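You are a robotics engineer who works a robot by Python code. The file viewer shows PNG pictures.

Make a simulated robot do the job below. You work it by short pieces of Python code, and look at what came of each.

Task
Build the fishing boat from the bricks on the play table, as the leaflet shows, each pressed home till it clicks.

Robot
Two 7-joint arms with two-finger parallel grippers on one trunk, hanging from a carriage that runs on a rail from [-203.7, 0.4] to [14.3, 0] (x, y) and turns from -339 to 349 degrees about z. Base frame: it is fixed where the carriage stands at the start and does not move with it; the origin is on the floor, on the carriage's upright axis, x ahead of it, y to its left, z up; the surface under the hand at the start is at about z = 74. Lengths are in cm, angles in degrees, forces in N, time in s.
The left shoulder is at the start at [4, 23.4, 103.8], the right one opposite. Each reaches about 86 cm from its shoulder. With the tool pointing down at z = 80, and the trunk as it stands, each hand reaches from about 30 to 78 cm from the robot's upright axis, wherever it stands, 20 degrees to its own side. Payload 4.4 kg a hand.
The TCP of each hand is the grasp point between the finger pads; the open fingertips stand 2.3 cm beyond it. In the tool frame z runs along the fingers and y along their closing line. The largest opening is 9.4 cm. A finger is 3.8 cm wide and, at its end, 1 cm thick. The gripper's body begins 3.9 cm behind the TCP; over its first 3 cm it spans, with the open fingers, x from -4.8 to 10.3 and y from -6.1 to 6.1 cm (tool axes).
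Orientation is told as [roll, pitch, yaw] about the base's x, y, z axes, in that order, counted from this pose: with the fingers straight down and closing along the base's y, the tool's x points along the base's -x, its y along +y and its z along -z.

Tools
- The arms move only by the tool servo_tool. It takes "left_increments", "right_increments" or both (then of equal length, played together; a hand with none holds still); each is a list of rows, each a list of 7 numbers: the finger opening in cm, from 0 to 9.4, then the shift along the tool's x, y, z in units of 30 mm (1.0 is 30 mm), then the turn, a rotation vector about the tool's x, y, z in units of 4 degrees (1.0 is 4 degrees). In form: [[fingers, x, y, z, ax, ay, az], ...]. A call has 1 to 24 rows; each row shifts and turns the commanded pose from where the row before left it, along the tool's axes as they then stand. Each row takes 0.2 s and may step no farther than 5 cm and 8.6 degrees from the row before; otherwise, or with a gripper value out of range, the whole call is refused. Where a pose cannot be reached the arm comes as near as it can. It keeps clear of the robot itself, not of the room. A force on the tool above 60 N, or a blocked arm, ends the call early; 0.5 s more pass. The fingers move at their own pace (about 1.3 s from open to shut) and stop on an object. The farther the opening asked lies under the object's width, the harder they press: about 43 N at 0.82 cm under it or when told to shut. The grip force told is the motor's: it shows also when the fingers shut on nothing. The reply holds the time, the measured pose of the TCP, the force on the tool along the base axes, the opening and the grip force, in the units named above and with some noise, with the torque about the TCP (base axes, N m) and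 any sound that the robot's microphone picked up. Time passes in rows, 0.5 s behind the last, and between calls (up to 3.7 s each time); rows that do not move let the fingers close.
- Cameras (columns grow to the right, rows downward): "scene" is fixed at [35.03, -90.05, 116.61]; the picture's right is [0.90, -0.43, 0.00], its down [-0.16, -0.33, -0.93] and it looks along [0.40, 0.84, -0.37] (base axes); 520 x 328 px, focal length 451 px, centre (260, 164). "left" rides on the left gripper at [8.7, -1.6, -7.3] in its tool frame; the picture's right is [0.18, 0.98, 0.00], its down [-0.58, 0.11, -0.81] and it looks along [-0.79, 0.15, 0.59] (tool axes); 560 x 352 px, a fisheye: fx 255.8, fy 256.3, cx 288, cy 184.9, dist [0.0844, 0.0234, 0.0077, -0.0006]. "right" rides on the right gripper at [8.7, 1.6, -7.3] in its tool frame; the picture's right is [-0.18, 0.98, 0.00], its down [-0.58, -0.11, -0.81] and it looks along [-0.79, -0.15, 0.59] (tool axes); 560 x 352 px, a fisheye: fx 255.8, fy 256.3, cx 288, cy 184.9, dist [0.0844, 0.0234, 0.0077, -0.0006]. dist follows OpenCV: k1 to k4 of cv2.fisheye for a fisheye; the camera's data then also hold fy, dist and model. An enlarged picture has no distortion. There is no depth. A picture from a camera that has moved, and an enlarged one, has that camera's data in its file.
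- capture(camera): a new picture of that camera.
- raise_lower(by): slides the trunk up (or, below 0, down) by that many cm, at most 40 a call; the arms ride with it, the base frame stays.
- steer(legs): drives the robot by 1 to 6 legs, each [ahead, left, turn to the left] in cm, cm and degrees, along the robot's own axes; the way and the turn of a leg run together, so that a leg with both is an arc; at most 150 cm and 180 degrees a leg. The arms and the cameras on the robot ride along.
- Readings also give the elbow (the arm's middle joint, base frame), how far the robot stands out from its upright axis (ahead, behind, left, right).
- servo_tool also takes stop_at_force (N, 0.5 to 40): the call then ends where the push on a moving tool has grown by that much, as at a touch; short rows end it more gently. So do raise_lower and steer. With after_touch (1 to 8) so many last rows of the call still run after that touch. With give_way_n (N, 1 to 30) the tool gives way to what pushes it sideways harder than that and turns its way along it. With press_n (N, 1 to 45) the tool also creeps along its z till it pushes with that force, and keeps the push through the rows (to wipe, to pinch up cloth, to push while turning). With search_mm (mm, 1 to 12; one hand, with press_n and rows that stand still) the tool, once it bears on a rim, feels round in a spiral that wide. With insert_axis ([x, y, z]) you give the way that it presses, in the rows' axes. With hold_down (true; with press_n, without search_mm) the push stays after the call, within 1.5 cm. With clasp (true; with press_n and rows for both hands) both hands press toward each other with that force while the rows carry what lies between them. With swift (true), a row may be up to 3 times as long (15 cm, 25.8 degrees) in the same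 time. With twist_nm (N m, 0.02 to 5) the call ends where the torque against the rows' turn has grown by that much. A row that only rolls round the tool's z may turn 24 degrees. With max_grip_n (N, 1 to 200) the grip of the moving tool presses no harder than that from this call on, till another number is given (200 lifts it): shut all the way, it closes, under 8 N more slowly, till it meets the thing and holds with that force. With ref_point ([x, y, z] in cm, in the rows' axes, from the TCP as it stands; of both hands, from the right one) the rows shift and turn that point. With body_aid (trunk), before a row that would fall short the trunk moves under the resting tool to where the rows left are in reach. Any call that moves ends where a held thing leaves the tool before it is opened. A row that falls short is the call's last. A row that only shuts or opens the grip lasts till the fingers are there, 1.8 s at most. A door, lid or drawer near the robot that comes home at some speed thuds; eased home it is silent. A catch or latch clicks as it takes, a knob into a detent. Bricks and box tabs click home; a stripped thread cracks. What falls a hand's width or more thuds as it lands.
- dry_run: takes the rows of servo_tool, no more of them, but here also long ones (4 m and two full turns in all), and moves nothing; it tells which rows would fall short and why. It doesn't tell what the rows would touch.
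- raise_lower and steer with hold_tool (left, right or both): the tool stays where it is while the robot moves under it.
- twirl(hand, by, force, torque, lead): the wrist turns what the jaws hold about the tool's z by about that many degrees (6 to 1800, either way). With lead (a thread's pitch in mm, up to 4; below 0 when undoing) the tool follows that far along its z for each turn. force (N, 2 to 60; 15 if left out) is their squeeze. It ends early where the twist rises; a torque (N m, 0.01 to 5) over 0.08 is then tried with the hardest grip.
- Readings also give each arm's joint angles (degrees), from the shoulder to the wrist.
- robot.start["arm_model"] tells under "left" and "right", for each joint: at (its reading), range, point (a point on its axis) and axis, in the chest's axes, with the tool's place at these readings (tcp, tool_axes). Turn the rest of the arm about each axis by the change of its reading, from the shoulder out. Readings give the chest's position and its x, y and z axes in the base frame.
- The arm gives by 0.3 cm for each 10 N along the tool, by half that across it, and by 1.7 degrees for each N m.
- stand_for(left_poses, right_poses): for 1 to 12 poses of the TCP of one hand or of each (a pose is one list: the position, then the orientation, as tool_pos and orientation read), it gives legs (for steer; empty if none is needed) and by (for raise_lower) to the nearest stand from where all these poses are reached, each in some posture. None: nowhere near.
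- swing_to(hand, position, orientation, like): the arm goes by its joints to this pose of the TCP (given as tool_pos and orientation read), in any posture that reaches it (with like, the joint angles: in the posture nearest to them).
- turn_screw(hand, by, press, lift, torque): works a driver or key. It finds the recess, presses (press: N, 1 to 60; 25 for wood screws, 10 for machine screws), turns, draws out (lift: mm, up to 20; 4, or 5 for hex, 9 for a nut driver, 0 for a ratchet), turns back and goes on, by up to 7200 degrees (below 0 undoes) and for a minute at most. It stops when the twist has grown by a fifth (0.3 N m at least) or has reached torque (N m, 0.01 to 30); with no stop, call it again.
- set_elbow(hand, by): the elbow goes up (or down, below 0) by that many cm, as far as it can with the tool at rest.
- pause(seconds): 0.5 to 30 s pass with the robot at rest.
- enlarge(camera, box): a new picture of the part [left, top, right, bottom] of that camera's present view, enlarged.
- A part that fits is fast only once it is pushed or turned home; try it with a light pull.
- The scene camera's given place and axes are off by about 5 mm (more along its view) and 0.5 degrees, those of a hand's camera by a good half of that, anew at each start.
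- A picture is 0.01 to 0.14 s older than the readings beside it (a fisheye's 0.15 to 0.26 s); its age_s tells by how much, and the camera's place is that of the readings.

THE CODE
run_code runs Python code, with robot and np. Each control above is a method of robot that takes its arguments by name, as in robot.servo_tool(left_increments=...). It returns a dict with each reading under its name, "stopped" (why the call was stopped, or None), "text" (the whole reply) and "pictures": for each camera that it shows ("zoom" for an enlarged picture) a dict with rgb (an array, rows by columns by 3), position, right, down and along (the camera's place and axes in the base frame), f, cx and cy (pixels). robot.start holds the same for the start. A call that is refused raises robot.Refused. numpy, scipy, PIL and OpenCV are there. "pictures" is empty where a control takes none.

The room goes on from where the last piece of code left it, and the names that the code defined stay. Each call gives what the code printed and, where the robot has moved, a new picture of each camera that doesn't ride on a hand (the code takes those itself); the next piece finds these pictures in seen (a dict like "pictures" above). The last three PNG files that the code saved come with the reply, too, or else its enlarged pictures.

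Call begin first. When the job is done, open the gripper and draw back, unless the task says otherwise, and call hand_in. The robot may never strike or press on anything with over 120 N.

Request:
begin()

```text
The code runs in /workdir/runs/start0.
time: 0.0
left_tool_pos: [53.55, 34.51, 105.01]
left_orientation: [0.0, 0.0, 0.1]
left_ft_force: [-1.5, 0.2, 0.2]
left_torque: [-0.02, 0.0, 0.02]
left_gripper_width: 9.38
left_gripper_force: 0.0
left_joint angles: [95.0, 52.0, -68.7, 91.0, 93.9, -115.2, 40.5]
left_elbow: [29.12, 51.0, 107.11]
right_tool_pos: [59.82, -11.38, 99.85]
right_orientation: [0.0, -0.1, -0.1]
right_ft_force: [0.5, 0.0, 0.5]
right_torque: [0.01, -0.02, -0.06]
right_gripper_width: 9.4
right_gripper_force: 0.0
right_joint angles: [86.0, 20.2, -61.9, 77.8, 79.9, -115.2, 54.4]
right_elbow: [40.02, -33.79, 102.62]
trunk travel left (down, up): [-17.5, 59.5]
robot x, y, heading: [0.2, -0.25, -0.3]
stands out: [65.3, 9.4, 59.0, 42.1]
chest position: [0.02, 0.06, 103.77]
chest axes: [[1.0, 0.0, 0.0], [0.0, 1.0, 0.0], [0.0, 0.0, 1.0]]
at 0 s; pictures: scene
```

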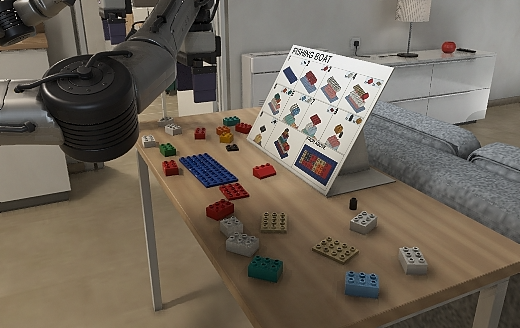

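```python
from PIL import Image
import numpy as np
def save(p,name):
    Image.fromarray(p['rgb'] if isinstance(p,dict) else p).save(name)
print(robot.start.keys())
print(robot.start['arm_model'])
r=robot.enlarge(camera='scene',box=[240,35,400,205]); save(r['pictures']['zoom'],'a.png')
print(r['text'])
for h in ['left','right']:
    r=robot.capture(camera=h); p=r['pictures'][h]; save(p,h+'.png'); print({k:v for k,v in p.items() if k!='rgb'})
```

```text
dict_keys(['stopped', 'text', 'time', 'left_tool_pos', 'left_orientation', 'left_ft_force', 'left_torque', 'left_gripper_width', 'left_gripper_force', 'left_joint angles', 'left_elbow', 'right_tool_pos', 'right_orientation', 'right_ft_force', 'right_torque', 'right_gripper_width', 'right_gripper_force', 'right_joint angles', 'right_elbow', 'trunk travel left (down, up)', 'robot x, y, heading', 'stands out', 'chest position', 'chest axes', 'pictures', 'arm_model'])
{'left': {'at': [95.03, 52.02, -68.71, 90.99, 93.9, -115.17, 40.48], 'range': [[-66.0, 170.0], [-23.0, 147.0], [-147.0, 147.0], [2.0, 144.0], [-164.0, 164.0], [-115.0, 115.0], [-172.0, 172.0]], 'point': [[4.0, 16.14, 0.0], [4.0, 23.44, 0.0], [10.89, 32.29, 0.61], [29.15, 51.16, 3.35], [38.28, 47.48, 7.97], [53.53, 34.49, 17.38], [53.53, 34.49, 11.88]], 'axis': [[0.0, -1.0, 0.0], [-0.0876, 0.0, 0.9962], [-0.6131, -0.7882, -0.0539], [0.3667, -0.2234, -0.9031], [-0.6891, 0.587, -0.425], [-0.6486, -0.7611, 0.0003], [0.0004, 0.0, 1.0]], 'slides': [False, False, False, False, False, False, False], 'tcp': [53.52, 34.49, 1.18], 'tool_axes': [[-1.0, -0.0007, 0.0004], [-0.0007, 1.0, 0.0], [-0.0004, 0.0, -1.0]]}, 'right': {'at': [86.04, 20.21, -61.89, 77.82, 79.92, -115.17, 54.42], 'range': [[-66.0, 170.0], [-23.0, 147.0], [-147.0, 147.0], [2.0, 144.0], [-164.0, 164.0], [-115.0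, 115.0], [-172.0, 172.0]], 'point': [[4.0, -16.14, 0.0], [4.0, -23.43, 0.0], [14.52, -27.32, -0.73], [40.11, -33.78, -1.02], [48.24, -27.71, 2.91], [59.89, -11.42, 12.32], [59.89, -11.42, 6.82]], 'axis': [[0.0, -1.0, 0.0], [-0.0691, 0.0, -0.9976], [0.9362, -0.3454, -0.0648], [-0.1014, -0.4422, 0.8912], [0.5264, 0.7363, 0.4252], [0.8134, -0.5818, 0.0004], [0.0003, -0.0003, -1.0]], 'slides': [False, False, False, False, False, False, False], 'tcp': [59.89, -11.42, -3.88], 'tool_axes': [[-1.0, 0.0, -0.0003], [0.0, 1.0, -0.0003], [0.0003, -0.0003, -1.0]]}}
1.93 times; it has an f, cx and cy of its own
{'position': array([ 44.8 ,  32.83, 112.3 ]), 'right': array([-1.854e-01,  9.827e-01,  7.000e-04]), 'down': array([0.5814, 0.1091, 0.8064]), 'along': array([ 0.7923,  0.1499, -0.5914]), 'f': 255.8, 'cx': 288.0, 'cy': 184.9, 'fy': 256.3, 'dist': array([ 0.0844,  0.0234,  0.0077, -0.0006]), 'model': 'fisheye', 'age_s': 0.183}
{'position': array([ 51.21,  -9.79, 107.4 ]), 'right': array([1.843e-01, 9.829e-01, 7.000e-04]), 'down': array([ 0.5809, -0.1095,  0.8066]), 'along': array([ 0.7929, -0.1483, -0.591 ]), 'f': 255.8, 'cx': 288.0, 'cy': 184.9, 'fy': 256.3, 'dist': array([ 0.0844,  0.0234,  0.0077, -0.0006]), 'model': 'fisheye', 'age_s': 0.244}
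at 0 s; pictures: a.png, left.png, right.png
```

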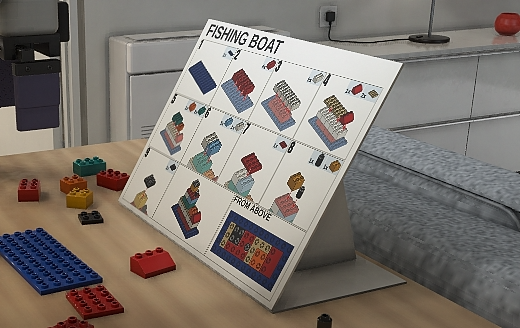

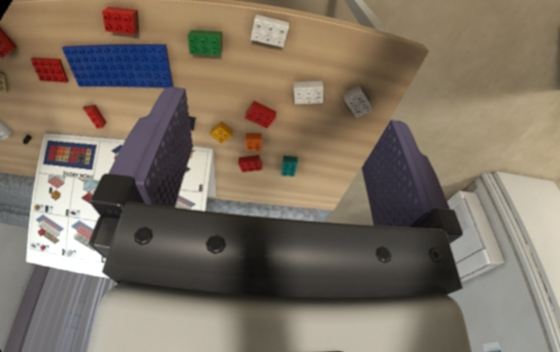

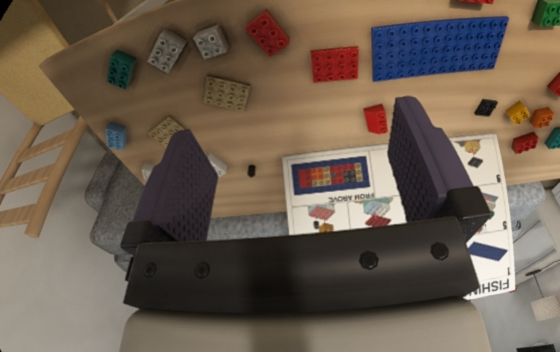

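```python
import cv2, time
from scipy.spatial.transform import Rotation as Rot
np.set_printoptions(precision=2,suppress=True,linewidth=160)
R0=np.diag([-1.,1,-1])
def ori2R(o): return Rot.from_euler('xyz',o,degrees=True).as_matrix()@R0
def R2ori(R): return Rot.from_matrix(R@R0).as_euler('xyz',degrees=True)
def camM(p): return np.array([p['right'],p['down'],p['along']],float)
def rays(p,uv):
    uv=np.atleast_2d(np.array(uv,float))
    fy=p.get('fy',p['f'])
    x=(uv[:,0]-p['cx'])/p['f']; y=(uv[:,1]-p['cy'])/fy
    if p.get('model')=='fisheye':
        k=p['dist']; td=np.hypot(x,y); t=td.copy()
        for i in range(12):
            f=t*(1+k[0]*t**2+k[1]*t**4+k[2]*t**6+k[3]*t**8)-td
            df=1+3*k[0]*t**2+5*k[1]*t**4+7*k[2]*t**6+9*k[3]*t**8
            t-=f/df
        s=np.sin(t)/np.maximum(td,1e-9)
        d=np.c_[x*s,y*s,np.cos(t)]
    else:
        d=np.c_[x,y,np.ones(len(x))]; d/=np.linalg.norm(d,axis=1)[:,None]
    return d@camM(p)
def proj(p,P):
    P=np.atleast_2d(np.array(P,float)); c=(P-p['position'])@camM(p).T
    fy=p.get('fy',p['f'])
    if p.get('model')=='fisheye':
        k=p['dist']; r=np.hypot(c[:,0],c[:,1]); t=np.arctan2(r,c[:,2])
        td=t*(1+k[0]*t**2+k[1]*t**4+k[2]*t**6+k[3]*t**8); s=td/np.maximum(r,1e-9)
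        return np.c_[p['cx']+p['f']*c[:,0]*s,p['cy']+fy*c[:,1]*s]
    return np.c_[p['cx']+p['f']*c[:,0]/c[:,2],p['cy']+fy*c[:,1]/c[:,2]]
def onz(p,uv,z):
    d=rays(p,uv); o=np.array(p['position']); return o+d*((z-o[2])/d[:,2])[:,None]
def tri(obs):
    A=np.zeros((3,3));b=np.zeros(3)
    for p,uv in obs:
        d=rays(p,uv)[0]; M=np.eye(3)-np.outer(d,d); A+=M; b+=M@np.array(p['position'])
    return np.linalg.solve(A,b)
sc=robot.start['pictures']['scene']
print({k:v for k,v in sc.items() if k!='rgb'})
L=robot.capture(camera='left')['pictures']['left']; Rr=robot.capture(camera='right')['pictures']['right']
print('leaflet bottom',onz(sc,[(326,196),(248,139)],74), onz(Rr,[(283,157),(497,135)],74))
print('TL',tri([(sc,(293,45)),(Rr,(515,290))]))
print('TR',tri([(sc,(394,68)),(L,(27,262))]))
print('plate',onz(Rr,[(372,27),(508,17),(499,68),(373,80)],74.6), onz(L,[(63,46),(167,45),(172,87),(78,86)],74.6))
print('table',onz(Rr,[(40,65)],74),onz(L,[(427,48),(335,208)],74))
```

```text
{'position': array([ 35.03, -90.05, 116.61]), 'right': array([ 0.9 , -0.43,  0.  ]), 'down': array([-0.16, -0.33, -0.93]), 'along': array([ 0.4 ,  0.84, -0.37]), 'f': 450.6, 'cx': 260.0, 'cy': 164.0, 'age_s': 0.025}
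leaflet bottom [[ 86.3  -16.83  74.  ]
 [ 87.09  25.9   74.  ]] [[ 86.91 -17.44  74.  ]
 [ 87.14  26.31  74.  ]]
TL [101.13  25.09 100.83]
TR [100.68 -17.73 100.71]
plate [[64.17 -1.44 74.6 ]
 [63.44 17.83 74.6 ]
 [71.43 19.39 74.6 ]
 [72.16 -1.11 74.6 ]] [[63.79 -1.78 74.6 ]
 [63.04 17.35 74.6 ]
 [70.84 17.28 74.6 ]
 [71.89 -1.97 74.6 ]]
table [[ 56.61 -51.38  74.  ]] [[ 55.84  57.48  74.  ]
 [104.77  58.15  74.  ]]
at 0 s; pictures: none, as the robot has not moved
```

```python
S={'r':robot.start}
GR={'left':9.4,'right':9.4}
def upd(r):
    if 'left_tool_pos' in r: S['r']=r
    return r
def pose(h):
    r=S['r']; return np.array(r[h+'_tool_pos'],float), ori2R(r[h+'_orientation'])
def brief(h,r=None):
    r=r or S['r']
    print(h,'t',r['time'],'pos',r[h+'_tool_pos'],'ori',r[h+'_orientation'],'F',r[h+'_ft_force'],'T',r[h+'_torque'],'w',r[h+'_gripper_width'],'gf',r[h+'_gripper_force'],'stop',r['stopped'])
    ex=[l for l in r['text'].split('\n') if not any(l.startswith(k) for k in ('left_','right_','time','trunk','robot x','stands','chest'))]
    if ex: print('   ',ex)
def mkrows(p0,Ra,p1,Rb,g,step=3.0,astep=6.0,n=None):
    rv=Rot.from_matrix(Ra.T@Rb).as_rotvec(degrees=True)
    d=np.array(p1,float)-p0
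    if n is None: n=max(1,int(np.ceil(max(np.linalg.norm(d)/step,np.linalg.norm(rv)/astep))))
    rows=[];R=Ra.copy();dR=Rot.from_rotvec(rv/n,degrees=True).as_matrix()
    for i in range(n):
        rows.append([float(g)]+[float(v) for v in R.T@(d/n)/3]+[float(v) for v in rv/n/4]); R=R@dR
    return rows
def servo(h,rows,**kw):
    return upd(robot.servo_tool(**{h+'_increments':rows},**kw))
def move(h,p=None,o=None,g=None,step=3.0,astep=6.0,quiet=False,**kw):
    p0,Ra=pose(h)
    if g is not None: GR[h]=g
    p=p0 if p is None else np.array(p,float)
    Rb=Ra if o is None else (ori2R(o) if np.ndim(o)==1 else o)
    rows=mkrows(p0,Ra,p,Rb,GR[h],step,astep)
    for i in range(0,len(rows),24):
        r=servo(h,rows[i:i+24],**kw)
        if r['stopped']: break
    if not quiet: brief(h)
    return r
def cap(h): return robot.capture(camera=h)['pictures'][h]
def zoom(h,box): return robot.enlarge(camera=h,box=[int(b) for b in box])['pictures']['zoom']
p0,Ra=pose('right')
print(robot.dry_run(right_increments=mkrows(p0,Ra,[76,0,100],ori2R([0,-30,0]),9.4))['text'])
r=move('right',[76,0,100],[0,-30,0])
print(r['text'], r['pictures'].keys())
p=cap('right'); save(np.rot90(p['rgb'],2),'a.png')
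```

```text
every row is in reach
right t 1.9 pos [76.27, -0.03, 100.17] ori [-0.3, -29.8, 0.1] F [-0.3, -0.4, 0.4] T [-0.02, 0.0, -0.04] w 9.4 gf 0.0 stop None
    ["right joints allow a turn about the tool's z of: [140.0, -210.0]"]
time: 1.9
left_tool_pos: [53.55, 34.54, 105.02]
left_orientation: [0.0, 0.0, 0.1]
left_ft_force: [0.0, 0.0, 0.2]
left_torque: [0.01, -0.01, 0.0]
left_gripper_width: 9.38
left_gripper_force: 0.0
left_joint angles: [95.4, 52.0, -69.0, 90.9, 94.1, -115.1, 40.5]
left_elbow: [28.98, 51.0, 107.24]
right_tool_pos: [76.27, -0.03, 100.17]
right_orientation: [-0.3, -29.8, 0.1]
right_ft_force: [-0.3, -0.4, 0.4]
right_torque: [-0.02, 0.0, -0.04]
right_gripper_width: 9.4
right_gripper_force: 0.0
right_joint angles: [95.2, -6.2, -73.8, 30.6, 61.4, -78.3, 36.3]
right_elbow: [40.53, -16.24, 107.84]
right joints allow a turn about the tool's z of: [140.0, -210.0]
trunk travel left (down, up): [-17.5, 59.5]
robot x, y, heading: [0.2, -0.25, -0.3]
stands out: [79.0, 9.4, 59.0, 29.7]
chest position: [-0.15, -0.1, 103.61]
chest axes: [[1.0, 0.0, -0.0001], [0.0, 1.0, 0.0002], [0.0001, -0.0002, 1.0]] dict_keys([])
at 2 s; pictures: scene, a.png
```

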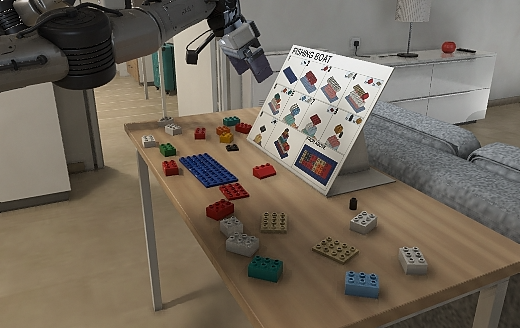

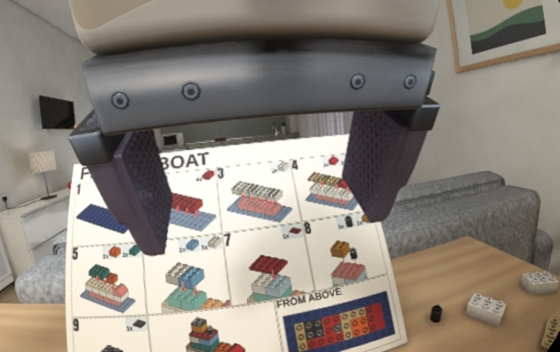

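```python
LO=np.array([101.0,25.7,100.8]); LU=np.array([0,-1.,0]); LV=np.array([87-101.0,0,74-100.8]); LH=np.linalg.norm(LV); LV/=LH
def rect(p,O,U,V,u0,u1,v0,v1,s):
    us=np.arange(u0,u1,1/s); vs=np.arange(v0,v1,1/s)
    uu,vv=np.meshgrid(us,vs); P=O+uu[...,None]*U+vv[...,None]*V
    m=proj(p,P.reshape(-1,3)).reshape(len(vs),len(us),2).astype(np.float32)
    return cv2.remap(p['rgb'],m[...,0],m[...,1],cv2.INTER_CUBIC)
def boxfor(p,P,pad=0):
    uv=proj(p,P); H,W=p['rgb'].shape[:2]
    return [max(0,np.floor(uv[:,0].min()-pad)),max(0,np.floor(uv[:,1].min()-pad)),min(W,np.ceil(uv[:,0].max()+pad)),min(H,np.ceil(uv[:,1].max()+pad))]
def leaf(h,u0,u1,v0,v1,s=70):
    p=cap(h)
    b=boxfor(p,[LO+u*LU+v*LV for u in(u0,u1) for v in (v0,v1)])
    z=zoom(h,b); print(b,z['rgb'].shape,z['f'])
    return rect(z,LO,LU,LV,u0,u1,v0,v1,s)
save(leaf('right',20,43,20,30,45),'a.png')
save(leaf('right',21,33,3,12),'b.png')
save(leaf('right',0,22,12,21,45),'c.png')
```

```text
[np.float64(155.0), 0, np.float64(344.0), np.float64(80.0)] (560, 560, 3) 627.4
[np.float64(249.0), np.float64(111.0), np.float64(349.0), np.float64(189.0)] (560, 560, 3) 1387.2
[np.float64(325.0), np.float64(27.0), np.float64(496.0), np.float64(113.0)] (560, 560, 3) 606.8
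at 2 s; pictures: a.png, b.png, c.png
```

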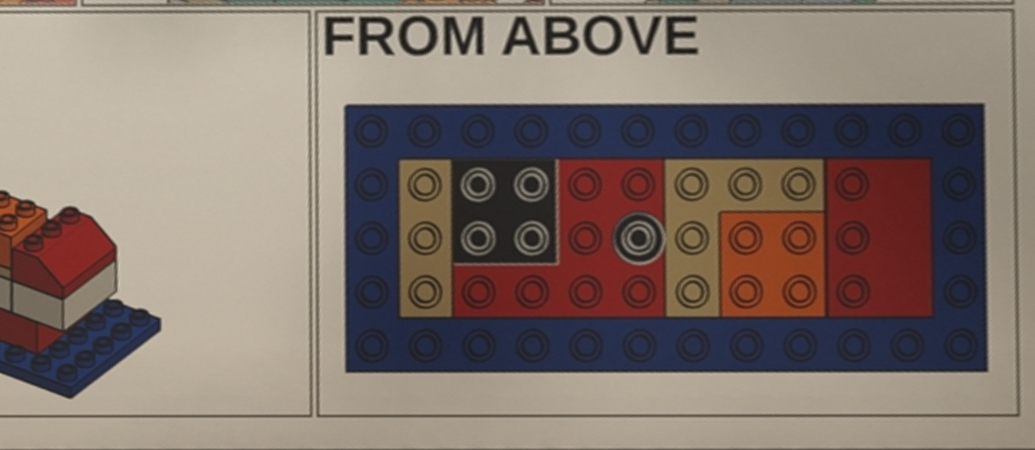

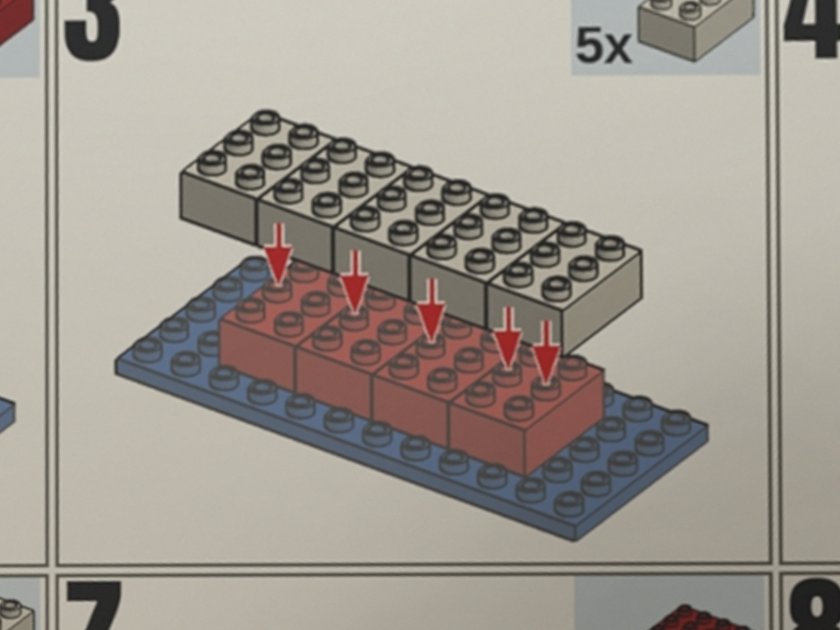

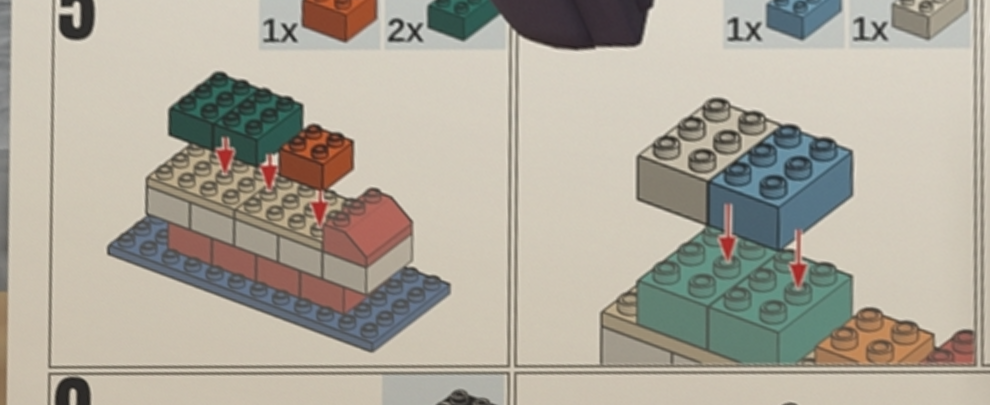

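```python
imgs={}
r=move('right',[76,11,104],[0,-32,0])
imgs[1]=leaf('right',0,11.8,2,12,70); imgs[2]=leaf('right',11,22.2,2,12,70)
imgs[5]=leaf('right',0,11.8,11,21,70); imgs[6]=leaf('right',11,22.2,11,21,70)
save(np.rot90(cap('right')['rgb'],2),'a.png')
save(np.hstack([imgs[1],imgs[2]]),'b.png'); save(np.hstack([imgs[5],imgs[6]]),'c.png')
```

```text
right t 3.0 pos [75.93, 4.09, 101.28] ori [0.1, -30.8, 0.0] F [0.4, -0.4, 0.4] T [0.0, -0.02, 0.0] w 9.4 gf 0.3 stop None
    ['right hand out of reach, approached as far as the arm can: row 2 (row 2: the arm is stretched; short by 1.8 cm and 0.0 degrees)', "right joints allow a turn about the tool's z of: [140.0, -200.0]"]
[np.float64(380.0), np.float64(90.0), np.float64(465.0), np.float64(172.0)] (560, 560, 3) 1274.4
[np.float64(299.0), np.float64(96.0), np.float64(390.0), np.float64(180.0)] (560, 560, 3) 1454.9
[np.float64(373.0), np.float64(20.0), np.float64(465.0), np.float64(106.0)] (560, 560, 3) 1067.4
[np.float64(288.0), np.float64(24.0), np.float64(387.0), np.float64(115.0)] (560, 560, 3) 1258.6
at 3 s; pictures: scene, a.png, b.png, c.png
```

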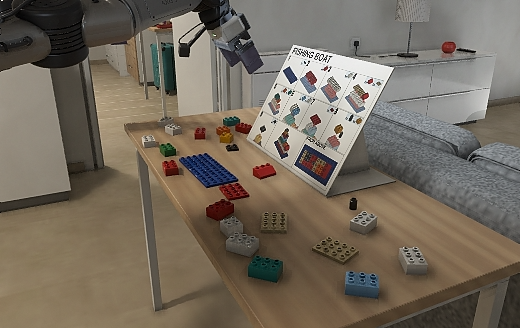

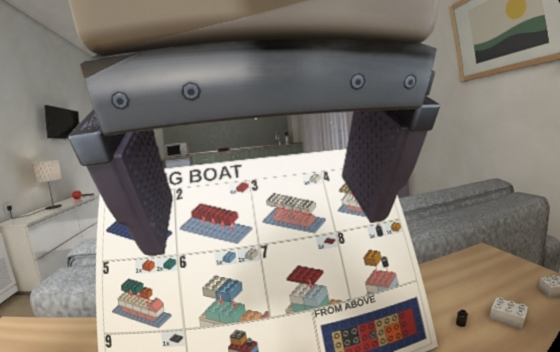

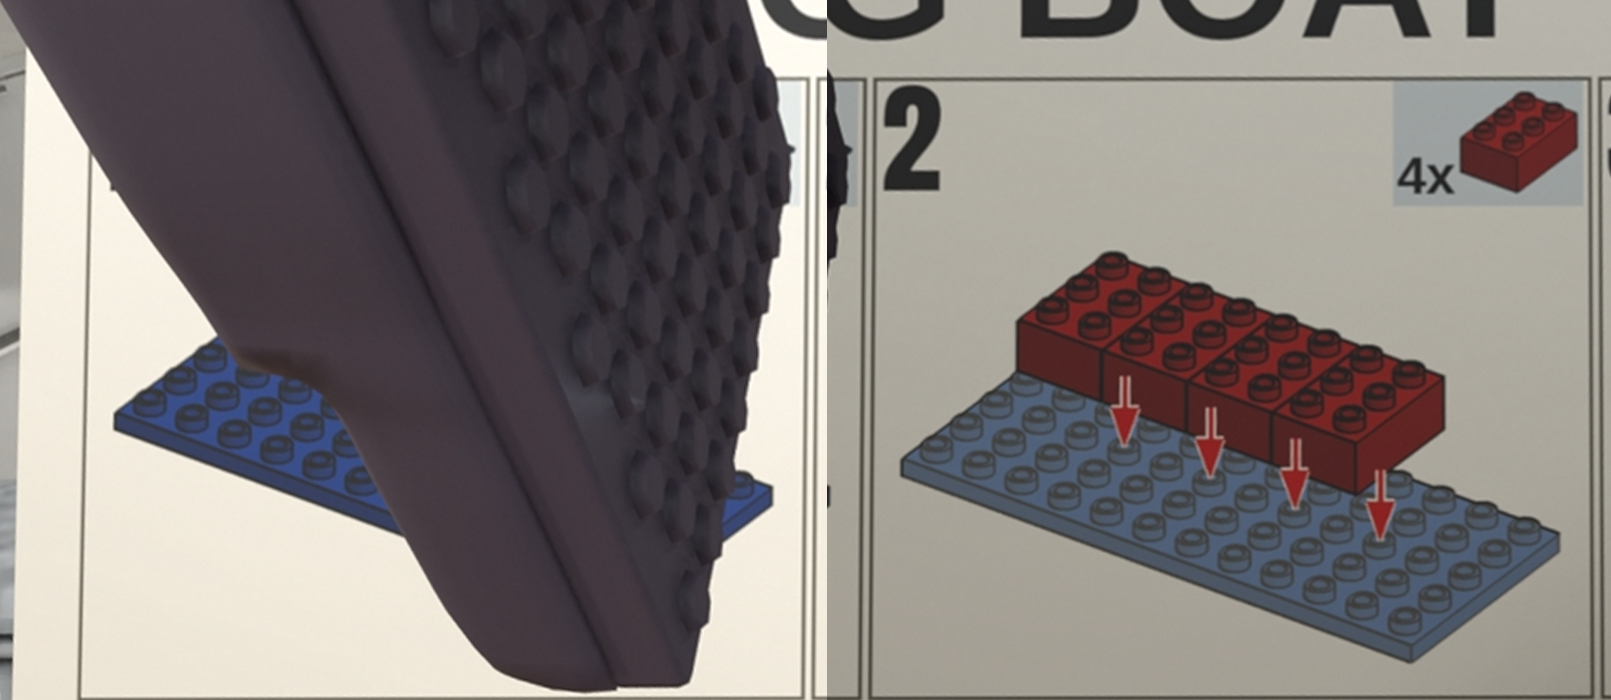

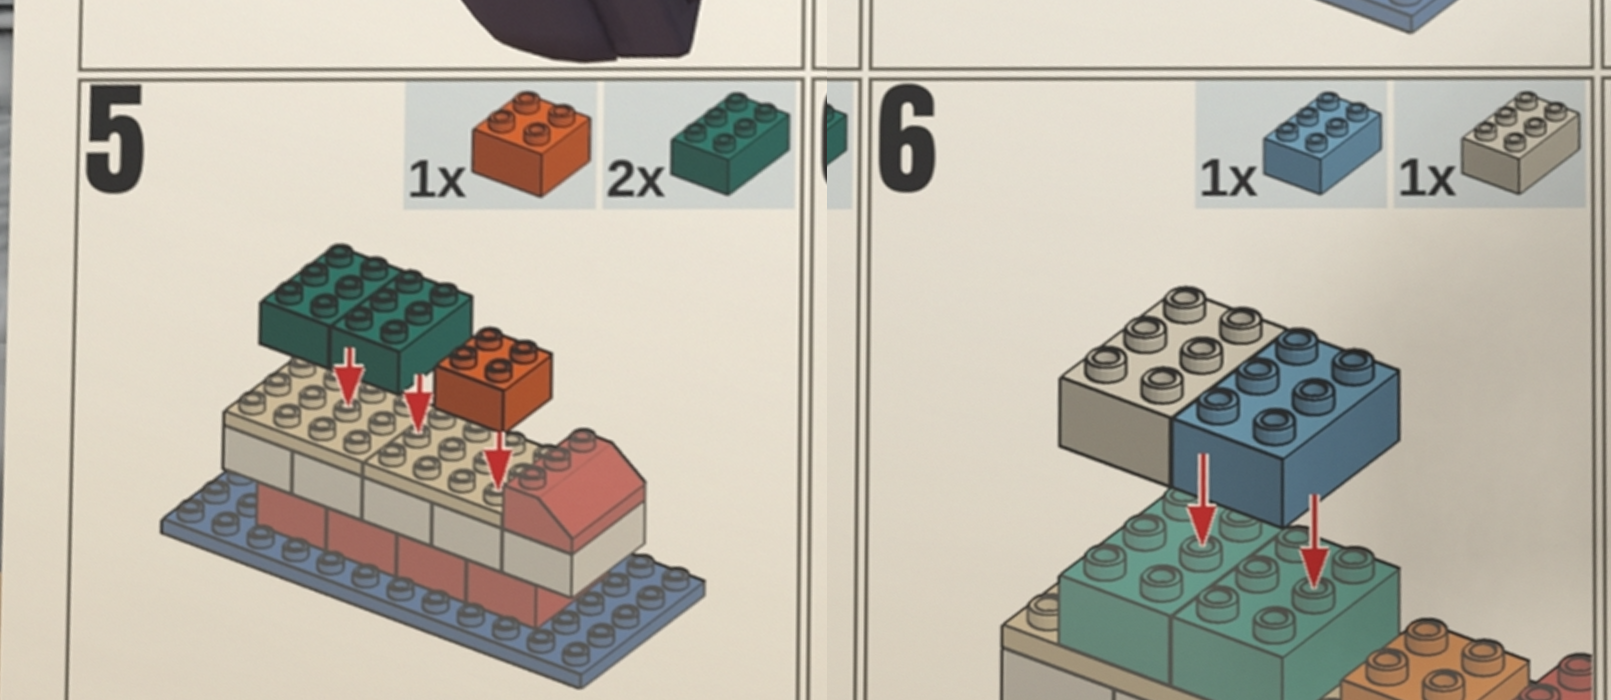

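```python
r=move('right',[77,-7,101],[0,-32,0])
imgs[3]=leaf('right',21.5,32.5,2,12,70); imgs[4]=leaf('right',32,43,2,12,70)
imgs[7]=leaf('right',21.5,32.5,11,21,70); imgs[8]=leaf('right',32,43,11,21,70)
save(np.hstack([imgs[3],imgs[4]]),'a.png'); save(np.hstack([imgs[7],imgs[8]]),'b.png')
r=move('right',[74,5,96],[0,-25,0])
imgs[9]=leaf('right',0,11.8,20,30,70); imgs[10]=leaf('right',11,23,20,30,70)
save(np.hstack([imgs[9],imgs[10]]),'c.png')
```

```text
right t 4.4 pos [77.07, -7.22, 101.16] ori [0.2, -31.8, -0.2] F [0.7, -0.1, 0.5] T [0.06, 0.01, 0.0] w 9.4 gf 0.1 stop None
    ["right joints allow a turn about the tool's z of: [140.0, -210.0]"]
[np.float64(305.0), np.float64(90.0), np.float64(397.0), np.float64(176.0)] (560, 560, 3) 1416.1
[np.float64(225.0), np.float64(100.0), np.float64(320.0), np.float64(185.0)] (560, 560, 3) 1449.7
[np.float64(294.0), np.float64(14.0), np.float64(395.0), np.float64(109.0)] (560, 560, 3) 1168.3
[np.float64(210.0), np.float64(25.0), np.float64(311.0), np.float64(122.0)] (560, 560, 3) 1228.2
right t 5.9 pos [73.82, 4.88, 95.79] ori [-0.2, -25.1, 0.2] F [-0.2, -0.4, 0.2] T [-0.02, 0.02, 0.0] w 9.4 gf 0.0 stop None
    ["right joints allow a turn about the tool's z of: [130.0, -210.0]"]
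[np.float64(366.0), np.float64(13.0), np.float64(464.0), np.float64(99.0)] (560, 560, 3) 1007.5
[np.float64(276.0), np.float64(17.0), np.float64(383.0), np.float64(110.0)] (560, 560, 3) 1161.7
at 6 s; pictures: scene, a.png, b.png, c.png
```

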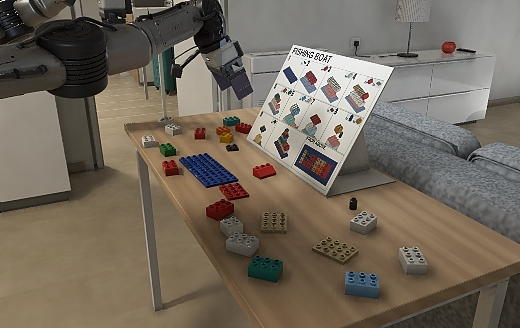

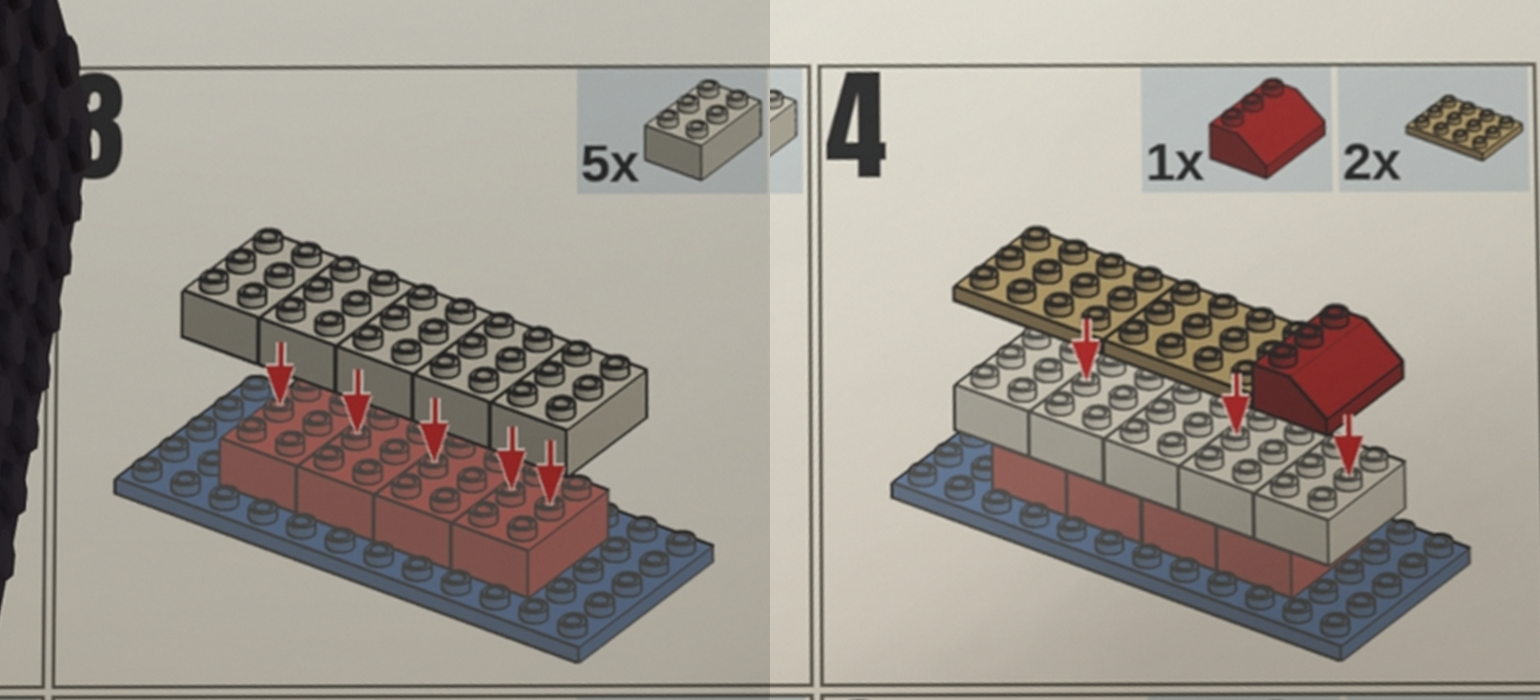

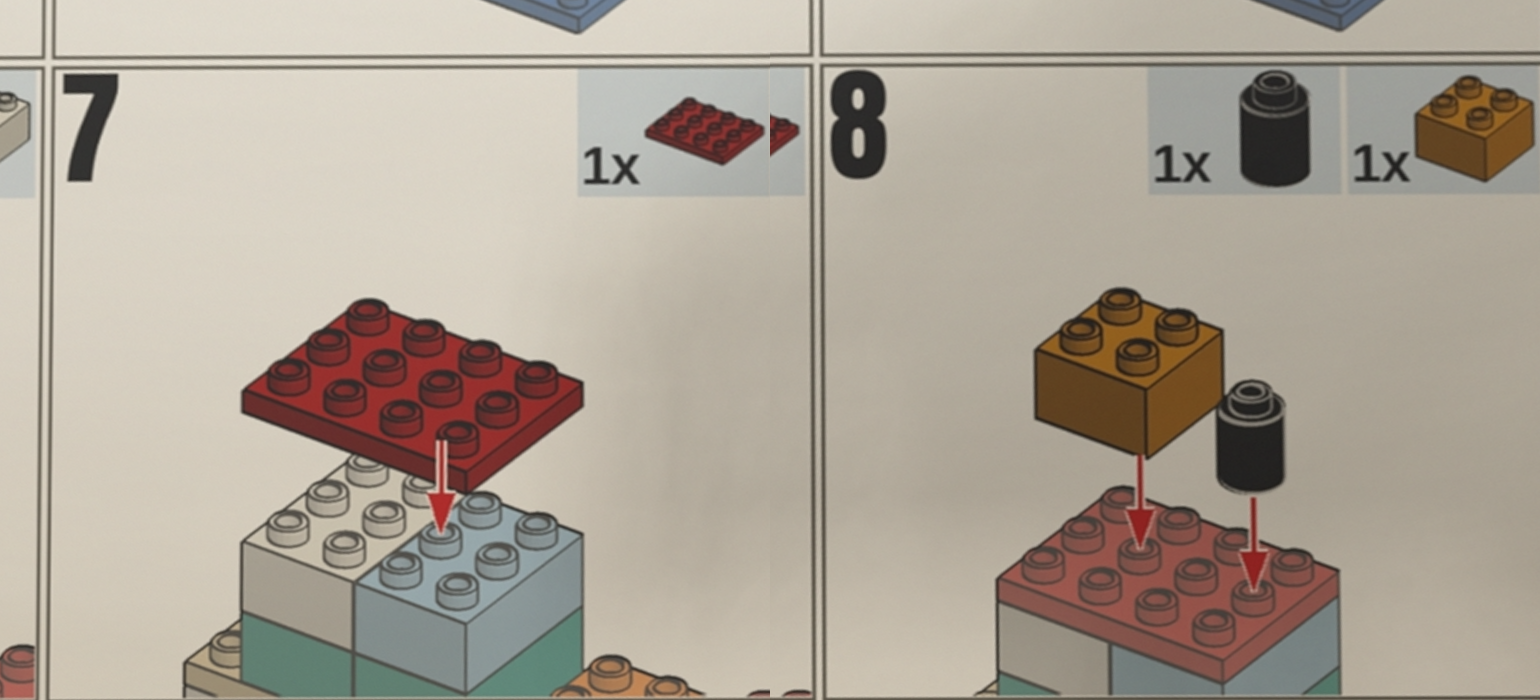

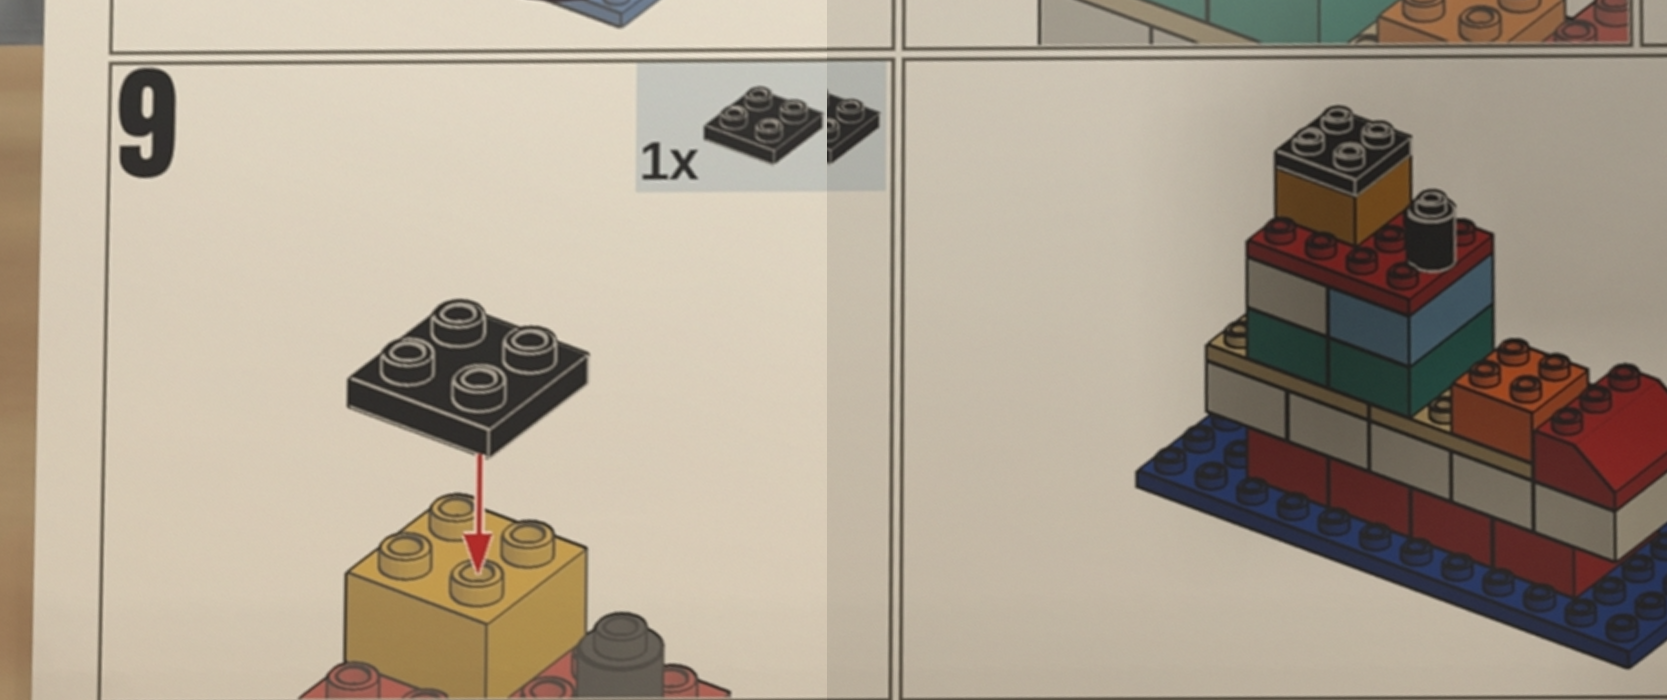

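```python
def ortho(p,x0,x1,y0,y1,z,s):
    # image: up = +x, left = +y
    return rect(p,np.array([x1,y1,z]),np.array([0,-1.,0]),np.array([-1.,0,0]),0,y1-y0,0,x1-x0,s)
def grid(im,x0,x1,y0,y1,s,st=5):
    im=np.ascontiguousarray(im)
    for x in np.arange(np.ceil(x0/st)*st,x1,st):
        v=int((x1-x)*s); cv2.line(im,(0,v),(12,v),(255,255,0),1); cv2.putText(im,'%g'%x,(14,v+4),0,0.4,(255,255,0),1)
    for y in np.arange(np.ceil(y0/st)*st,y1,st):
        u=int((y1-y)*s); cv2.line(im,(u,0),(u,12),(255,255,0),1); cv2.putText(im,'%g'%y,(u-8,24),0,0.4,(255,255,0),1)
    return im
def zortho(h,x0,x1,y0,y1,z,s,p=None):
    p=p or cap(h)
    b=boxfor(p,[(x,y,z) for x in (x0,x1) for y in (y0,y1)])
    zz=zoom(h,b)
    return grid(ortho(zz,x0,x1,y0,y1,z,s),x0,x1,y0,y1,s),zz
z=zoom('scene',[245,45,320,120]); 
r=move('right',[58,-30,99],[0,0,0])
r=move('left',[56,33,99],[0,0,0])
a,_=zortho('right',55,90,-55,-10,75.9,22); save(a,'a.png')
b,_=zortho('left',55,90,12,57,75.9,22); save(b,'b.png')
save(z,'c.png')
```

```text
right t 8.9 pos [58.04, -29.95, 99.27] ori [-0.1, -0.1, 0.1] F [-0.2, 0.6, 0.2] T [-0.04, 0.0, 0.04] w 9.4 gf 0.0 stop None
    ["right joints allow a turn about the tool's z of: [130.0, -210.0]"]
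left t 9.9 pos [55.85, 32.96, 98.9] ori [0.0, 0.1, 0.1] F [0.1, -1.2, 0.3] T [-0.01, 0.03, 0.02] w 9.38 gf 0.0 stop None
    ["left joints allow a turn about the tool's z of: [210.0, -130.0]"]
at 10 s; pictures: scene, a.png, b.png, c.png
```

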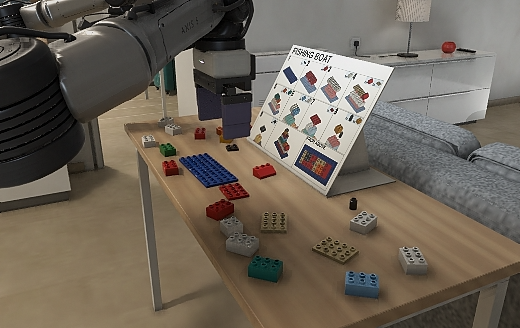

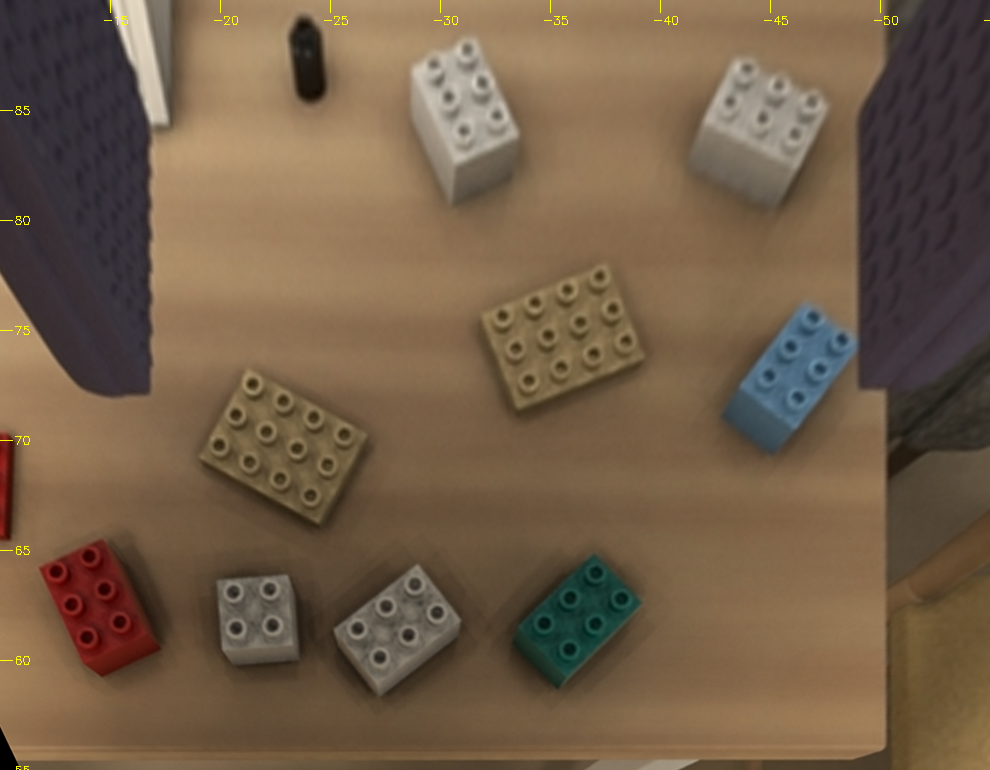

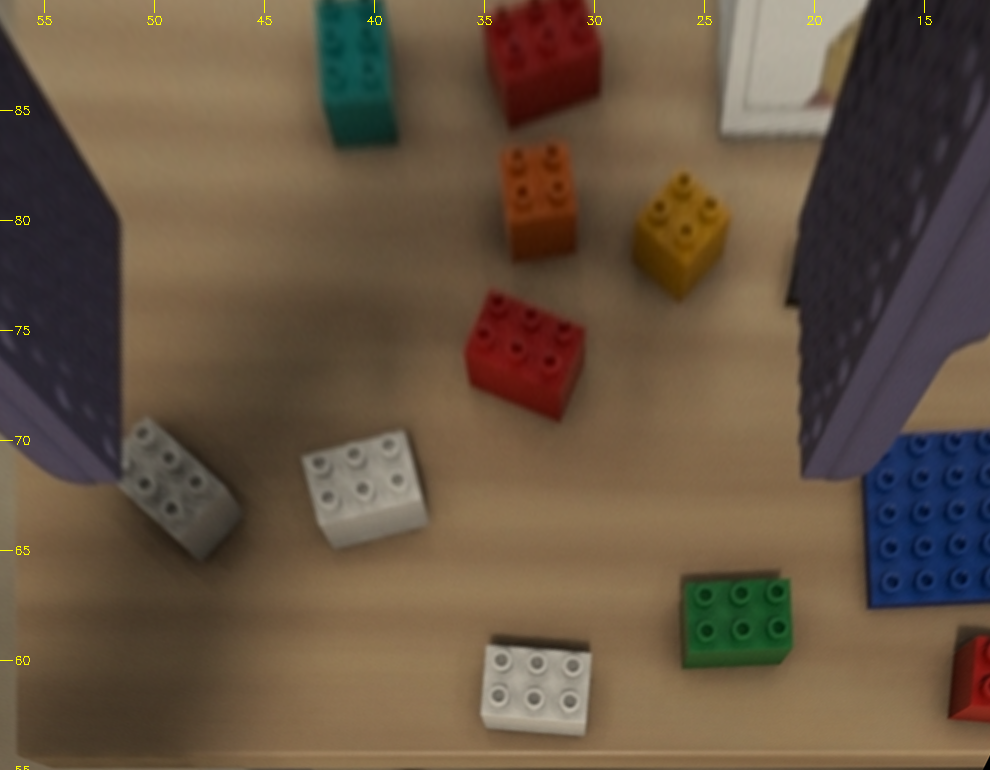

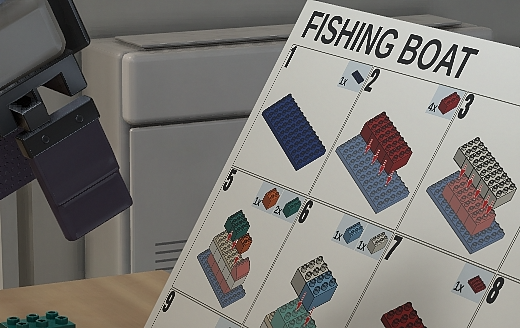

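```python
r=move('right',[58,4,99],[0,0,0])
a,_=zortho('right',55,90,-18,26,74.6,24); save(a,'a.png')
save(np.rot90(cap('right')['rgb'],2),'b.png')
save(zoom('scene',[130,105,290,205]),'c.png')
print(S['r']['text'])
```

```text
right t 12.8 pos [57.83, 4.07, 98.93] ori [0.0, -0.2, 0.0] F [-0.8, -0.8, 0.4] T [0.01, -0.01, 0.01] w 9.4 gf 0.0 stop None
    ["right joints allow a turn about the tool's z of: [110.0, -230.0]"]
time: 12.8
left_tool_pos: [55.82, 32.93, 98.89]
left_orientation: [0.0, 0.0, 0.1]
left_ft_force: [-0.3, -0.4, 0.2]
left_torque: [-0.03, -0.01, 0.04]
left_gripper_width: 9.38
left_gripper_force: 0.1
left_joint angles: [94.7, 51.3, -79.4, 90.4, 93.1, -104.2, 39.7]
left_elbow: [29.79, 50.87, 107.07]
right_tool_pos: [57.83, 4.07, 98.93]
right_orientation: [0.0, -0.2, 0.0]
right_ft_force: [-0.8, -0.8, 0.4]
right_torque: [0.01, -0.01, 0.01]
right_gripper_width: 9.4
right_gripper_force: 0.0
right_joint angles: [96.1, 4.9, -81.1, 68.7, 92.2, -100.8, 64.6]
right_elbow: [40.95, -23.67, 108.89]
right joints allow a turn about the tool's z of: [110.0, -230.0]
trunk travel left (down, up): [-17.5, 59.5]
robot x, y, heading: [0.2, -0.25, -0.3]
stands out: [63.0, 9.4, 58.2, 30.9]
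chest position: [-0.06, -0.04, 104.31]
chest axes: [[1.0, -0.0001, 0.0001], [0.0001, 1.0, -0.0004], [-0.0001, 0.0004, 1.0]]
at 13 s; pictures: scene, a.png, b.png, c.png
```

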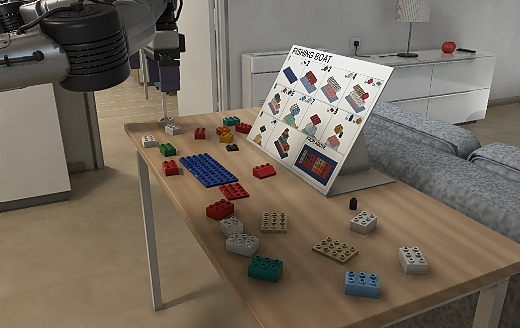

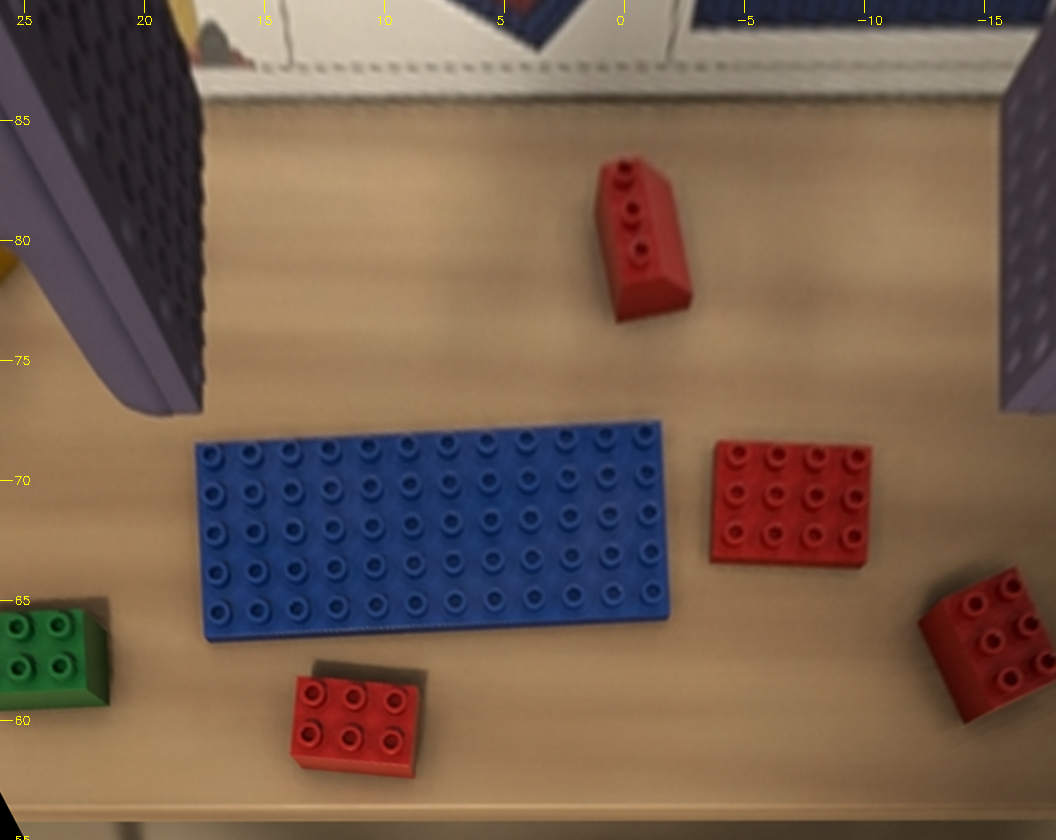

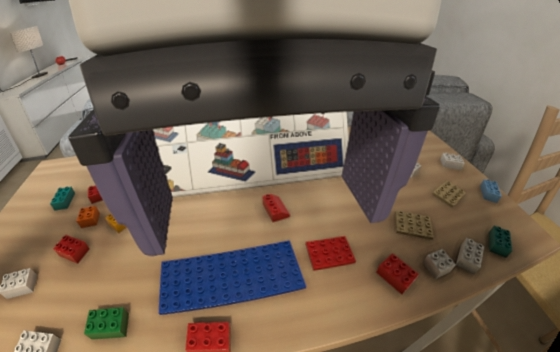

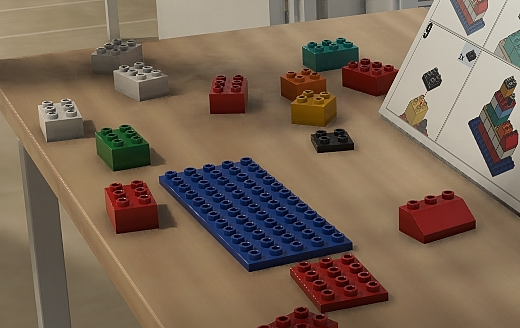

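```python
lp=[[88,41,77,0,0,-90],[87.5,32.5,77,0,0,15],[68,49,77,0,0,-45],[59,32.5,77,0,0,0],[67.5,8,78,0,0,-87],[67.5,3,84,0,0,-87],[67.5,12,92,0,0,-87],[60,11,77,0,0,0],[81,26,77,0,0,-45]]
rp=[[87,-24,77,0,0,90],[85,-31,77,0,0,110],[84.5,-45,77,0,0,-20],[74,-46.5,77,0,0,55],[61.5,-36,77,0,0,45],[67.5,14,78,0,0,93],[67.5,12,92,0,0,93],[60,11,77,0,0,0],[79,-1,77,0,0,100]]
print(robot.stand_for(left_poses=lp,right_poses=rp)['text'])
print(robot.stand_for(left_poses=lp)['text'])
print(robot.stand_for(right_poses=rp)['text'])
```

```text
legs: None
by: None
legs: [[14.03, -0.03, 0.0], [0.0, 0.0, -30.0]]
by: -10.0
legs: [[14.03, -0.03, 0.0], [0.0, 0.0, 30.0]]
by: -10.0
at 13 s; pictures: scene
```

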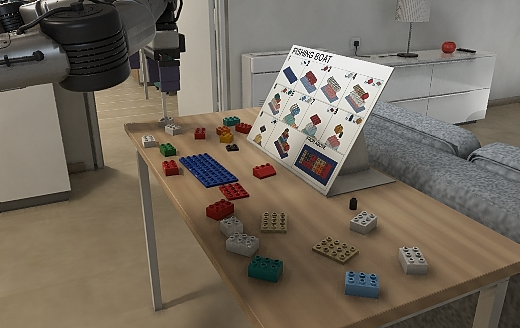

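```python
print(onz(sc,[(70,203),(0,212),(104,167),(157,310)],0))
save(np.rot90(cap('left')['rgb'],2),'a.png')
save(zoom('scene',[0,0,260,164]),'b.png')
```

```text
[[ 37.75 166.54   0.  ]
 [  2.06 171.54   0.  ]
 [ 63.33 215.24   0.  ]
 [ 60.42  53.84   0.  ]]
at 13 s; pictures: a.png, b.png
```

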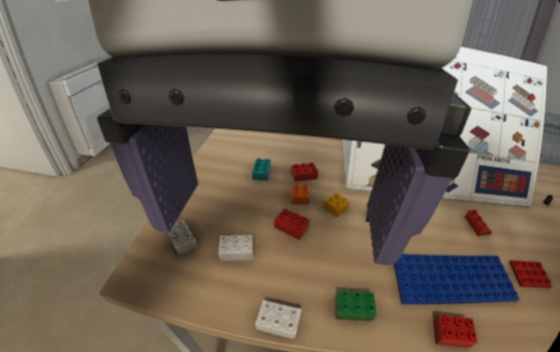

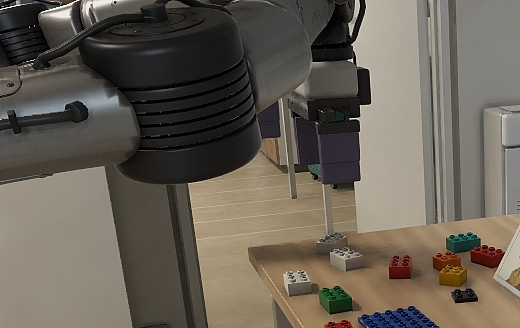

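```python
r=move('right',[56,-10,99],[0,0,0])
r=upd(robot.steer(legs=[[13.5,0,0],[0,0,15]]))
print(r['text'])
```

```text
right t 14.5 pos [56.08, -10.01, 98.82] ori [0.1, 0.3, 0.0] F [-0.5, 0.8, -0.1] T [0.01, 0.03, 0.0] w 9.4 gf 0.1 stop None
    ["right joints allow a turn about the tool's z of: [110.0, -230.0]"]
time: 17.0
left_tool_pos: [58.87, 46.42, 98.86]
left_orientation: [0.0, 0.0, 15.0]
left_ft_force: [0.6, 0.1, 0.3]
left_torque: [0.0, -0.01, -0.01]
left_gripper_width: 9.38
left_gripper_force: 0.0
left_joint angles: [94.1, 51.5, -79.6, 90.7, 92.8, -103.6, 39.8]
left_elbow: [29.0, 56.53, 107.32]
right_tool_pos: [70.39, 4.82, 98.99]
right_orientation: [0.0, 0.4, 15.0]
right_ft_force: [-0.8, 0.8, 0.2]
right_torque: [-0.04, 0.0, 0.0]
right_gripper_width: 9.4
right_gripper_force: 0.0
right_joint angles: [93.3, 25.6, -78.4, 88.0, 92.9, -103.2, 63.1]
right_elbow: [60.87, -25.6, 107.59]
trunk travel left (down, up): [-18.7, 58.3]
robot x, y, heading: [13.63, 0.01, 14.9]
stands out: [61.4, 9.4, 58.4, 44.3]
chest position: [13.52, -0.17, 104.98]
chest axes: [[0.9659, 0.259, -0.0001], [-0.259, 0.9659, 0.0004], [0.0002, -0.0003, 1.0]]
at 17 s; pictures: scene
```

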